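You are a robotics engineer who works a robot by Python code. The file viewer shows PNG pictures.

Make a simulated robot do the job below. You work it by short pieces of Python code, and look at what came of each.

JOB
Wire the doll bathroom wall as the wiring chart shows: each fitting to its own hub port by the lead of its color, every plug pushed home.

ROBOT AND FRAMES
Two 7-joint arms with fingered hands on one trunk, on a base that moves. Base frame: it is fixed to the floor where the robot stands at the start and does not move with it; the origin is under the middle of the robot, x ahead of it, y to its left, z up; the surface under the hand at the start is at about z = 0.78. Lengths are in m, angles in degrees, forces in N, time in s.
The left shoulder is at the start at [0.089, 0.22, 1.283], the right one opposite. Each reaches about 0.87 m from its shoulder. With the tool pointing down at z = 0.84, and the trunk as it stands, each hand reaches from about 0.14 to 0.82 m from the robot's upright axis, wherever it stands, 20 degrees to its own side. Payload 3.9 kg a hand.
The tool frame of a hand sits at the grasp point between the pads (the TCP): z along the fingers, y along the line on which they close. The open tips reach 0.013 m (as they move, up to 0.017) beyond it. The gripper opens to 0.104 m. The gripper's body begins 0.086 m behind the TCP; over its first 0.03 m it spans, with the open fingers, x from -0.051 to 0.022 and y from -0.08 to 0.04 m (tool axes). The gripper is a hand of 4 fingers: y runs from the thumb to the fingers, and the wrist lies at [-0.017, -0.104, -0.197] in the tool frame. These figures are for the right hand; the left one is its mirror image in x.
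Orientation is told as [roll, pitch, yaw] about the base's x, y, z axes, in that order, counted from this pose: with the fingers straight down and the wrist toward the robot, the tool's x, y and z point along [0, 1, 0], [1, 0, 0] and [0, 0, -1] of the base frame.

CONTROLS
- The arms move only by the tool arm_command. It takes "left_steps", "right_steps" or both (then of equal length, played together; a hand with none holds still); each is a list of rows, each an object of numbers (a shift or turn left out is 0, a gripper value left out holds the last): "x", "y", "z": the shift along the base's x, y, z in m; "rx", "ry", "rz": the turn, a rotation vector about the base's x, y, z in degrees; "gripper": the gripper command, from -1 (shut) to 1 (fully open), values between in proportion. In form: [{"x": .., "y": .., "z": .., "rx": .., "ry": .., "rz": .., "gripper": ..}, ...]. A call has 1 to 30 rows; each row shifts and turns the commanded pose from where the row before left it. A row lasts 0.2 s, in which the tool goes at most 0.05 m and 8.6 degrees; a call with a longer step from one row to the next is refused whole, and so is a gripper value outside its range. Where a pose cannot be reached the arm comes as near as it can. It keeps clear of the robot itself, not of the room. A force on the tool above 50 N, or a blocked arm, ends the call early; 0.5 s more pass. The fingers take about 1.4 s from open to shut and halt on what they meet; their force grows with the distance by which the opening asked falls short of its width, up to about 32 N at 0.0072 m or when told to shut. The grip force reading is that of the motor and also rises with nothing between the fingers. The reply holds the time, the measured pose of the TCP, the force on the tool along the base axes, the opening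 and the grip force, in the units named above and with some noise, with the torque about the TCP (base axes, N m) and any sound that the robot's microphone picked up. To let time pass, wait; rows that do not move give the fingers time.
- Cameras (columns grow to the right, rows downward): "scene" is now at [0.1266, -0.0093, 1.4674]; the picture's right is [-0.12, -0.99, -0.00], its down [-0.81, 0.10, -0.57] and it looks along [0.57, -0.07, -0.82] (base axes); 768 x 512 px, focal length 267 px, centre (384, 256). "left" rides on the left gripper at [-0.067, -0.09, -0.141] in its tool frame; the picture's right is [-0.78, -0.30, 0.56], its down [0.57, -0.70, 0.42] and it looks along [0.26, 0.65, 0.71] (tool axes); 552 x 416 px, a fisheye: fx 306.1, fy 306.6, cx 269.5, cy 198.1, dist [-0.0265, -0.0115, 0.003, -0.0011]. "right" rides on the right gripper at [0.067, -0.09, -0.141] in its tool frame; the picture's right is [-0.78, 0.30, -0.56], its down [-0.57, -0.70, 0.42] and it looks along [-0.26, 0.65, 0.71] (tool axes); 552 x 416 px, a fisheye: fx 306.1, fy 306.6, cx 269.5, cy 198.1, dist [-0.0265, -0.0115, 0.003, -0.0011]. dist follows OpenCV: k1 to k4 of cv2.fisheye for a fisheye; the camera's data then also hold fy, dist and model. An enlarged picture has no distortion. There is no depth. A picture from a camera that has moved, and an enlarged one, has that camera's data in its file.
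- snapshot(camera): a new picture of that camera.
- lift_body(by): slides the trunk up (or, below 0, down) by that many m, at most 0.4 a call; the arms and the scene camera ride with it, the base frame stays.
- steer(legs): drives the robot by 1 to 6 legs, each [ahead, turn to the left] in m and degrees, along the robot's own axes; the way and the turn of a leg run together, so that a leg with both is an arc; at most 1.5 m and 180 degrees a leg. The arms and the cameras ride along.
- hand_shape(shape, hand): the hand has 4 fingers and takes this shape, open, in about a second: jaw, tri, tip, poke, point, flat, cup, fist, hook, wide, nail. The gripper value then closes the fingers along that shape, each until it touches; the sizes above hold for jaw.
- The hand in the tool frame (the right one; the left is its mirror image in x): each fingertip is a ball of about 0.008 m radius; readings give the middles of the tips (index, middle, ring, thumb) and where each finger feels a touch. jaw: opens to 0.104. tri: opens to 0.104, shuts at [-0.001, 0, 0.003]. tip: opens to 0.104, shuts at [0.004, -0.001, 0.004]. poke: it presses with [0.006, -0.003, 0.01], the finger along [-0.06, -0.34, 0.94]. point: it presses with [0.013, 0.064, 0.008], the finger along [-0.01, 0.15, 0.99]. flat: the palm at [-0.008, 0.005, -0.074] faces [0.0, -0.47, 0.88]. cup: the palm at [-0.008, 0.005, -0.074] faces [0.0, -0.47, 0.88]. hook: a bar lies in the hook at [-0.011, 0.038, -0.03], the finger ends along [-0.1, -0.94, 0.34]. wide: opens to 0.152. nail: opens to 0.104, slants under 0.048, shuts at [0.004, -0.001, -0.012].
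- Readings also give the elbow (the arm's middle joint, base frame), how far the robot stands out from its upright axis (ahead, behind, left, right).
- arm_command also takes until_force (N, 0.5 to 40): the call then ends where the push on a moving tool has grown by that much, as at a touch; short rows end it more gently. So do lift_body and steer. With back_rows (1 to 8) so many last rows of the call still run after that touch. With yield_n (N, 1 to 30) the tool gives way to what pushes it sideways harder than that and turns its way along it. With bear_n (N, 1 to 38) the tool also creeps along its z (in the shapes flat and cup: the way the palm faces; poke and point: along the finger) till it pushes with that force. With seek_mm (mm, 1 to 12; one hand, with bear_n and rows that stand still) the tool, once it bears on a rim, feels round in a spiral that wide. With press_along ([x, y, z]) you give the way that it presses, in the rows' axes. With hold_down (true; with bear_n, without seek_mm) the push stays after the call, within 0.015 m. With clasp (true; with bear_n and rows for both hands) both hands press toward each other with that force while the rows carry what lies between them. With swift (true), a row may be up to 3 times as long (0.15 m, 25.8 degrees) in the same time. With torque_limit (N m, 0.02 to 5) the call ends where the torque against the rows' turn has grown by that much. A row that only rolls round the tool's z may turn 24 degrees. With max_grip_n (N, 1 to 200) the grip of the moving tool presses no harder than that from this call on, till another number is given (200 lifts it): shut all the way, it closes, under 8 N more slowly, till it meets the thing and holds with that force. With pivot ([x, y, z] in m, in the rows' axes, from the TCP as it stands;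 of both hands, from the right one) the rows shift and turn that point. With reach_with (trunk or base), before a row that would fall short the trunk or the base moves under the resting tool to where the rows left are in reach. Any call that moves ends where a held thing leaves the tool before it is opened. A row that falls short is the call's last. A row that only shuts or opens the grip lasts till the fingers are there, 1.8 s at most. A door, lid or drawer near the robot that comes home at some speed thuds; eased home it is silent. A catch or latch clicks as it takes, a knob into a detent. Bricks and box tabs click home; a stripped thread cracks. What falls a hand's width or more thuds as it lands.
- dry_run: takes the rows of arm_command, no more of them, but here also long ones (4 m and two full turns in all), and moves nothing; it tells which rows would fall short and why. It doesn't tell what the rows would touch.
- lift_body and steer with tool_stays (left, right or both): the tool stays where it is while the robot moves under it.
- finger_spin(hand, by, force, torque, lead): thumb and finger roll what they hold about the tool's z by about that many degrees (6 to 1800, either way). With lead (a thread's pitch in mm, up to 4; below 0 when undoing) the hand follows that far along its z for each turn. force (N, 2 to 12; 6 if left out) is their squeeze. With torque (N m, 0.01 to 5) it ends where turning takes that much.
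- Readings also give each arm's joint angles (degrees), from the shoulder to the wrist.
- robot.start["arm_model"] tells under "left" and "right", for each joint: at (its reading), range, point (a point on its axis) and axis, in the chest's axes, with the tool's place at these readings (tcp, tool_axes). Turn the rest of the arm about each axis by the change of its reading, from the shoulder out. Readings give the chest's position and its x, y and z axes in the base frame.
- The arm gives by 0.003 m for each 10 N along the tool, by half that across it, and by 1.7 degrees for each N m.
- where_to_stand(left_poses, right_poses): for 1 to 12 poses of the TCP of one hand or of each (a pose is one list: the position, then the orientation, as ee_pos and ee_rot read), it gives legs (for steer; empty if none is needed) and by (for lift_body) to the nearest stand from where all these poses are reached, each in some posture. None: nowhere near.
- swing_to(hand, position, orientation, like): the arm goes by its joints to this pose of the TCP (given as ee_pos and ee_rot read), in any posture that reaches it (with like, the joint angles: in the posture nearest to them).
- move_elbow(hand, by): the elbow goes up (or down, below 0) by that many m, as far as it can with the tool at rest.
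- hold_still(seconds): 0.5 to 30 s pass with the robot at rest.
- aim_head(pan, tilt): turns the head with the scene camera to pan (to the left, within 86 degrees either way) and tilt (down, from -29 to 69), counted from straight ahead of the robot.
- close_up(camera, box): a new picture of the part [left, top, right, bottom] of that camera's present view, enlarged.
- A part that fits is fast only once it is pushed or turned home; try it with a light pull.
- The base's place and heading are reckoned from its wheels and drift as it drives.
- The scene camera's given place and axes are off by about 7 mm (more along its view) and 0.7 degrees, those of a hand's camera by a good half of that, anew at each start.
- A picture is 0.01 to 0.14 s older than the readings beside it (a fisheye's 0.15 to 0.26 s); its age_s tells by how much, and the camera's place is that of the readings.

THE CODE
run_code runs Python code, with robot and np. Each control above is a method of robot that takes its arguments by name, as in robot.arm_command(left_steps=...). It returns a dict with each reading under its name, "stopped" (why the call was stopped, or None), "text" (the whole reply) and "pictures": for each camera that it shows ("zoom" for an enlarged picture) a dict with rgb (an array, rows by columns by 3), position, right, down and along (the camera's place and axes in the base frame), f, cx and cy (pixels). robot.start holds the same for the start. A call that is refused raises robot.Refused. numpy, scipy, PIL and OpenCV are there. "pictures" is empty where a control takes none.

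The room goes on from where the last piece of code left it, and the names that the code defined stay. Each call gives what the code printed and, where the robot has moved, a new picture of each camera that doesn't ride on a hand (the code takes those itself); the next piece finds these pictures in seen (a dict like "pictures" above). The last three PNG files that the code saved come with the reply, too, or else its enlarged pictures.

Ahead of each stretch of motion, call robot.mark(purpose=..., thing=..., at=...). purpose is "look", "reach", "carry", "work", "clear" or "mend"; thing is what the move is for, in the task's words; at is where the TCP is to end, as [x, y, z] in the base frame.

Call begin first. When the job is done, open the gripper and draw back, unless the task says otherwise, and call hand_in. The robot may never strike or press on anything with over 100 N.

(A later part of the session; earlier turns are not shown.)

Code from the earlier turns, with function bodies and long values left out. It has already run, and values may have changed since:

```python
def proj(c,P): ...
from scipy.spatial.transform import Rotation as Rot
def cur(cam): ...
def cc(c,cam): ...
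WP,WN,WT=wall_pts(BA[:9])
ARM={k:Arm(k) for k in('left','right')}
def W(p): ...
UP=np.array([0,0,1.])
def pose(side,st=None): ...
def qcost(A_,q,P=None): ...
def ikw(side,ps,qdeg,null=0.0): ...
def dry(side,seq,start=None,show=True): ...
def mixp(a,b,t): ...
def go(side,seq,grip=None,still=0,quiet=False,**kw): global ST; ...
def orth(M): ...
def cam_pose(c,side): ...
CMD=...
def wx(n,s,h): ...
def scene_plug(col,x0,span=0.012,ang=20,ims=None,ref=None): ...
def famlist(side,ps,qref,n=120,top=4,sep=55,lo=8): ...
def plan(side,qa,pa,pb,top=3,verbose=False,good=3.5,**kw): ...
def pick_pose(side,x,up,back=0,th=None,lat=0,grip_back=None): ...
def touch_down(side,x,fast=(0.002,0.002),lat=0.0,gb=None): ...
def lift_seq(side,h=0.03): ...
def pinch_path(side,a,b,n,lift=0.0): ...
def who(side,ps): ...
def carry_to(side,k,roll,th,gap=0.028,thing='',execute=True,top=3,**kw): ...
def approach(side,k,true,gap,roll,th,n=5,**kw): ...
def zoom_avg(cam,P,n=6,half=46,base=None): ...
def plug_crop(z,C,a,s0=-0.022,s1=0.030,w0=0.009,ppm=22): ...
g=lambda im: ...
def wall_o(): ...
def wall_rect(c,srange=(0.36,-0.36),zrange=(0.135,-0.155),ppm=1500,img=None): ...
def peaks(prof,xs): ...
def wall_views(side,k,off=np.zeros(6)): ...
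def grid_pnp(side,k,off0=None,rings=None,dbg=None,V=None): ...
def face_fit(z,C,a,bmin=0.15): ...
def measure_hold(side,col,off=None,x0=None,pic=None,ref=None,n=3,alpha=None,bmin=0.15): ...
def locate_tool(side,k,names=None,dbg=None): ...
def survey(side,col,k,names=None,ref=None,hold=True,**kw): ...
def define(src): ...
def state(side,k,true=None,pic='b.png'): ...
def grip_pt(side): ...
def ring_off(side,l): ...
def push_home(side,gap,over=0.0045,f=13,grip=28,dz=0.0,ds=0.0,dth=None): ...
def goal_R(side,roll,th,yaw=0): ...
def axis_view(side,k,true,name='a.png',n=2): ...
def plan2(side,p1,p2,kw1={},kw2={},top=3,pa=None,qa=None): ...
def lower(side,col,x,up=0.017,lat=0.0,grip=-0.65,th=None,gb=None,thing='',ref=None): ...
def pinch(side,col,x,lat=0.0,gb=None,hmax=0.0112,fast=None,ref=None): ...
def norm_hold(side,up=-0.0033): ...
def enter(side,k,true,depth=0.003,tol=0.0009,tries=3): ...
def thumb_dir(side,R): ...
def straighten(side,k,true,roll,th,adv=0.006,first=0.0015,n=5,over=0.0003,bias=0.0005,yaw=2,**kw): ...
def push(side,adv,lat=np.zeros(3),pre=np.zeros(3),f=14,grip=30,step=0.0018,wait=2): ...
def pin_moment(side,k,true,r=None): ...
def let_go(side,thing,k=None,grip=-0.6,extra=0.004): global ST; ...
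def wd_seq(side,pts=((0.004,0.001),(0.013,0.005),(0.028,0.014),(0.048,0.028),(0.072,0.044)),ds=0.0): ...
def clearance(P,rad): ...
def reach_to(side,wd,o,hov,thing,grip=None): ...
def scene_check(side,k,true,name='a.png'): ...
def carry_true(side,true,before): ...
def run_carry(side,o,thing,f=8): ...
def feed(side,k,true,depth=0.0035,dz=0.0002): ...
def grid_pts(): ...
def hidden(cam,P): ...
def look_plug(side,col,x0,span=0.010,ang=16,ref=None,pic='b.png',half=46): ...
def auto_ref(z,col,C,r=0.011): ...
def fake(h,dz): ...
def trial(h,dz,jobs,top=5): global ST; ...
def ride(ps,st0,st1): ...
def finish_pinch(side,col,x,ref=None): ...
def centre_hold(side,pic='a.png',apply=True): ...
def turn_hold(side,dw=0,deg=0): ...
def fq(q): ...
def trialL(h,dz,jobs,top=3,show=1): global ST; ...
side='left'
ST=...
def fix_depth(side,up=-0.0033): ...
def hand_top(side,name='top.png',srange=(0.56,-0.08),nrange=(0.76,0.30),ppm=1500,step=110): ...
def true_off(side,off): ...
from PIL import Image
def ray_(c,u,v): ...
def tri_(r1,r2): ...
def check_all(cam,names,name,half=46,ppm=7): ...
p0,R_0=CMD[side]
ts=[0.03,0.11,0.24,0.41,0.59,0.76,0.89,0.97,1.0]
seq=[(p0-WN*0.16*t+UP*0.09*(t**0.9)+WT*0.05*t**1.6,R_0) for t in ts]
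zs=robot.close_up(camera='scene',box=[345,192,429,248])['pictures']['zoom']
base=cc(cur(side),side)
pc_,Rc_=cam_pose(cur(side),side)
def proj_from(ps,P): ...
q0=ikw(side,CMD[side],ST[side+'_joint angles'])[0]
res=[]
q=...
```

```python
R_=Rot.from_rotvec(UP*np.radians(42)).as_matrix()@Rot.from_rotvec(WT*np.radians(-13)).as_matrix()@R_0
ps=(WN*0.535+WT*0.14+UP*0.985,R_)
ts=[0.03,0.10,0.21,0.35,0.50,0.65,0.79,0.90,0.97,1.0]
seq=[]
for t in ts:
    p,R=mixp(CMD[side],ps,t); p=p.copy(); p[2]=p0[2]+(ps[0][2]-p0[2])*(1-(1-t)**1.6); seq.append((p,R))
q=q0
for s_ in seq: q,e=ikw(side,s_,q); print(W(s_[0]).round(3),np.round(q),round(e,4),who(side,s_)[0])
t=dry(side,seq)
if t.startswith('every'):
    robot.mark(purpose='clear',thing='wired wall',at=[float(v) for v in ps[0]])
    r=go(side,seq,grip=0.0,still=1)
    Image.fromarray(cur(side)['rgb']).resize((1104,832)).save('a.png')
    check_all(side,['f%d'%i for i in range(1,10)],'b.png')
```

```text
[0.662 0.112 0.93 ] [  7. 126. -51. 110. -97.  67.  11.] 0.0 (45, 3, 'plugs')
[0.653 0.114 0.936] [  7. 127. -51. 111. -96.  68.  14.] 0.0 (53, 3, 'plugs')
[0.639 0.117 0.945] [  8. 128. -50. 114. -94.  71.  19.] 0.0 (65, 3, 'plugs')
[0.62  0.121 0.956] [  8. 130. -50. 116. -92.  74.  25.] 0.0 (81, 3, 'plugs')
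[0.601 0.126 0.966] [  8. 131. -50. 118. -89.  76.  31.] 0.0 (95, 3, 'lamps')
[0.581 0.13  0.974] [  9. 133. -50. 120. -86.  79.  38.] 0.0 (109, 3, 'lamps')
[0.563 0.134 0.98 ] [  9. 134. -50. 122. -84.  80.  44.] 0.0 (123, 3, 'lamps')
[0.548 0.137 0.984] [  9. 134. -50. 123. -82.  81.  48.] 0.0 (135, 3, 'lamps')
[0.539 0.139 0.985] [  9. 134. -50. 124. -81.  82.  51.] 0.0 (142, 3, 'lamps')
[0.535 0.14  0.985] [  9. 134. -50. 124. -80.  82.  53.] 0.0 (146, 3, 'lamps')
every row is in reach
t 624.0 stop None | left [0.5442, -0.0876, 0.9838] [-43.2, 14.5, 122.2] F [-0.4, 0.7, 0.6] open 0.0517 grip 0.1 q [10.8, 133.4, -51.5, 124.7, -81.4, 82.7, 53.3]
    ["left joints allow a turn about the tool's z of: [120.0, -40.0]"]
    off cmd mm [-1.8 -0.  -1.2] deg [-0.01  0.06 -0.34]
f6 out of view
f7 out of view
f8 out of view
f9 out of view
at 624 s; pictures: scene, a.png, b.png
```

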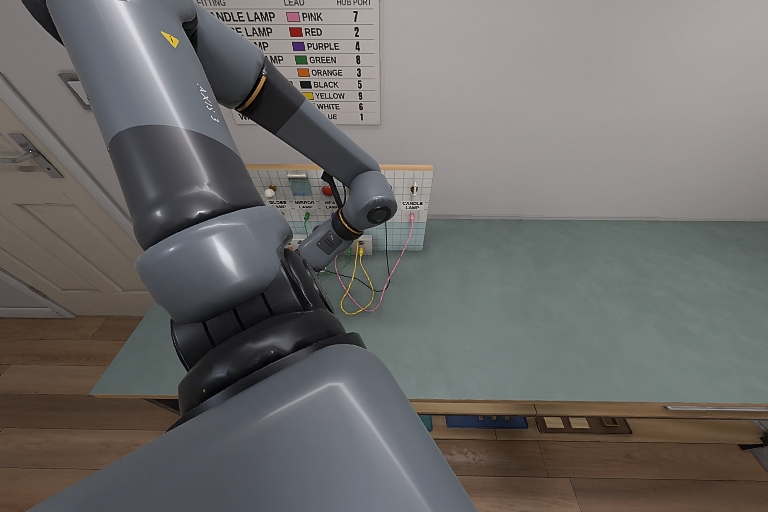

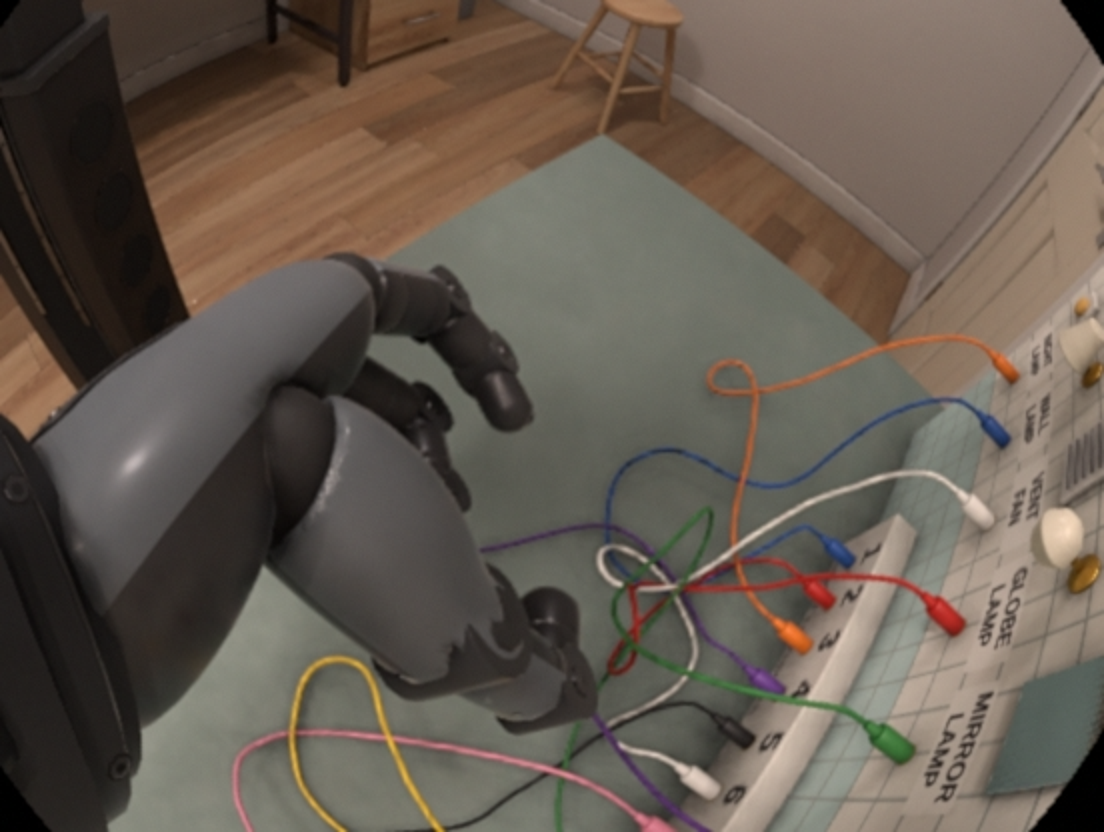

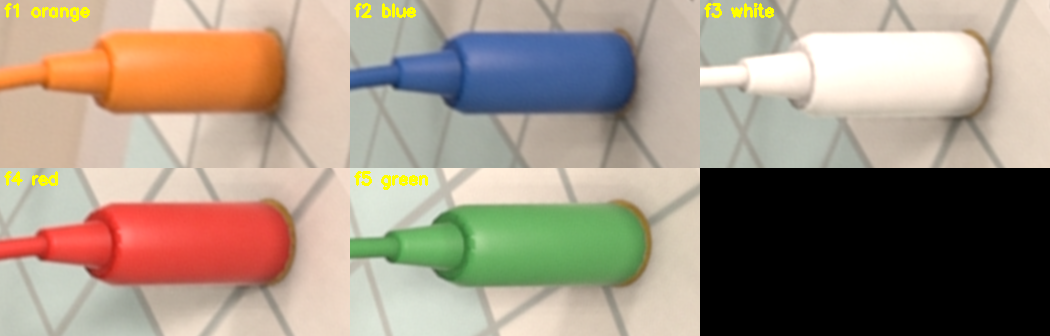

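```python
zs=robot.close_up(camera='scene',box=[260,190,440,320])['pictures']['zoom']; Image.fromarray(zs['rgb']).resize((1152,832)).save('a.png')
zl=robot.close_up(camera='left',box=[200,230,386,416])['pictures']['zoom']; Image.fromarray(zl['rgb']).resize((900,900)).save('b.png')
print(ST['left_touch'] if 'left_touch' in ST else None, ST['left_ft_force'])
print([W(pose(side)[0]+pose(side)[1]@np.array(t)).round(3) for t in ST['left_fingertips']])
```

```text
None [-0.4, 0.7, 0.6]
[array([0.505, 0.16 , 0.989]), array([0.509, 0.108, 1.009]), array([0.502, 0.089, 1.004]), array([0.554, 0.115, 1.   ])]
at 624 s; pictures: a.png, b.png
```

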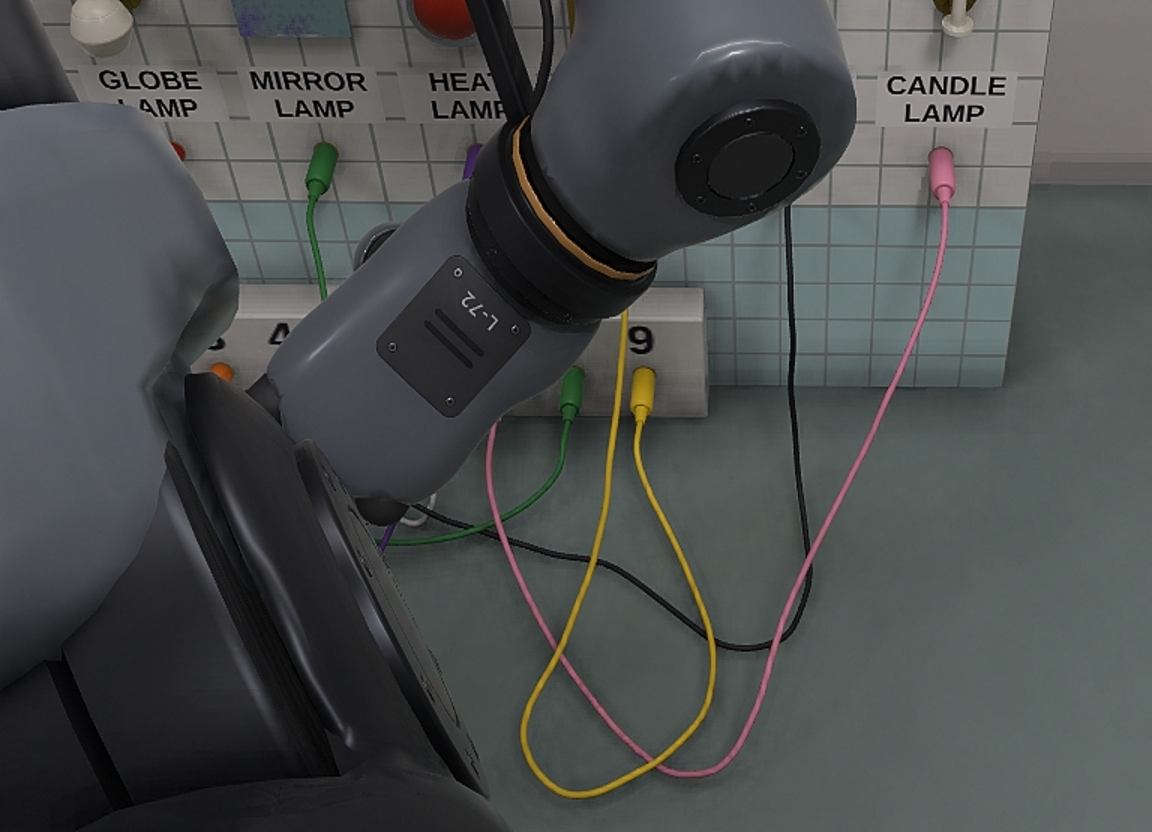

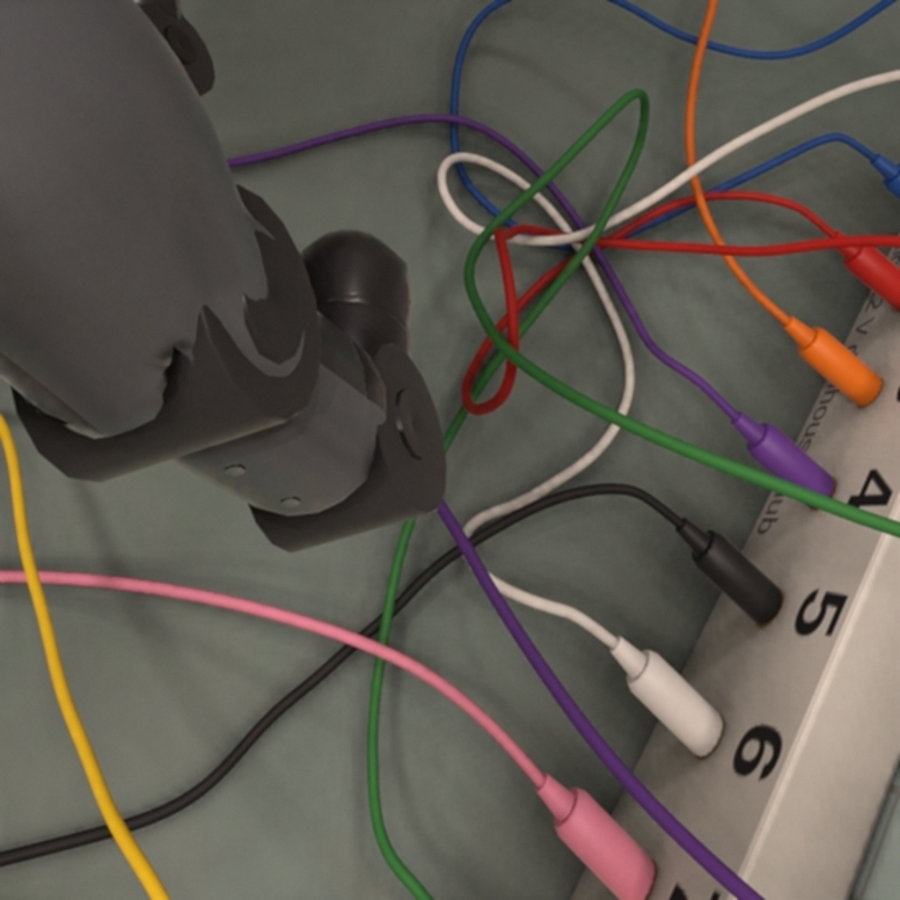

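Request:
hand_in()

```text
Handed in.
```

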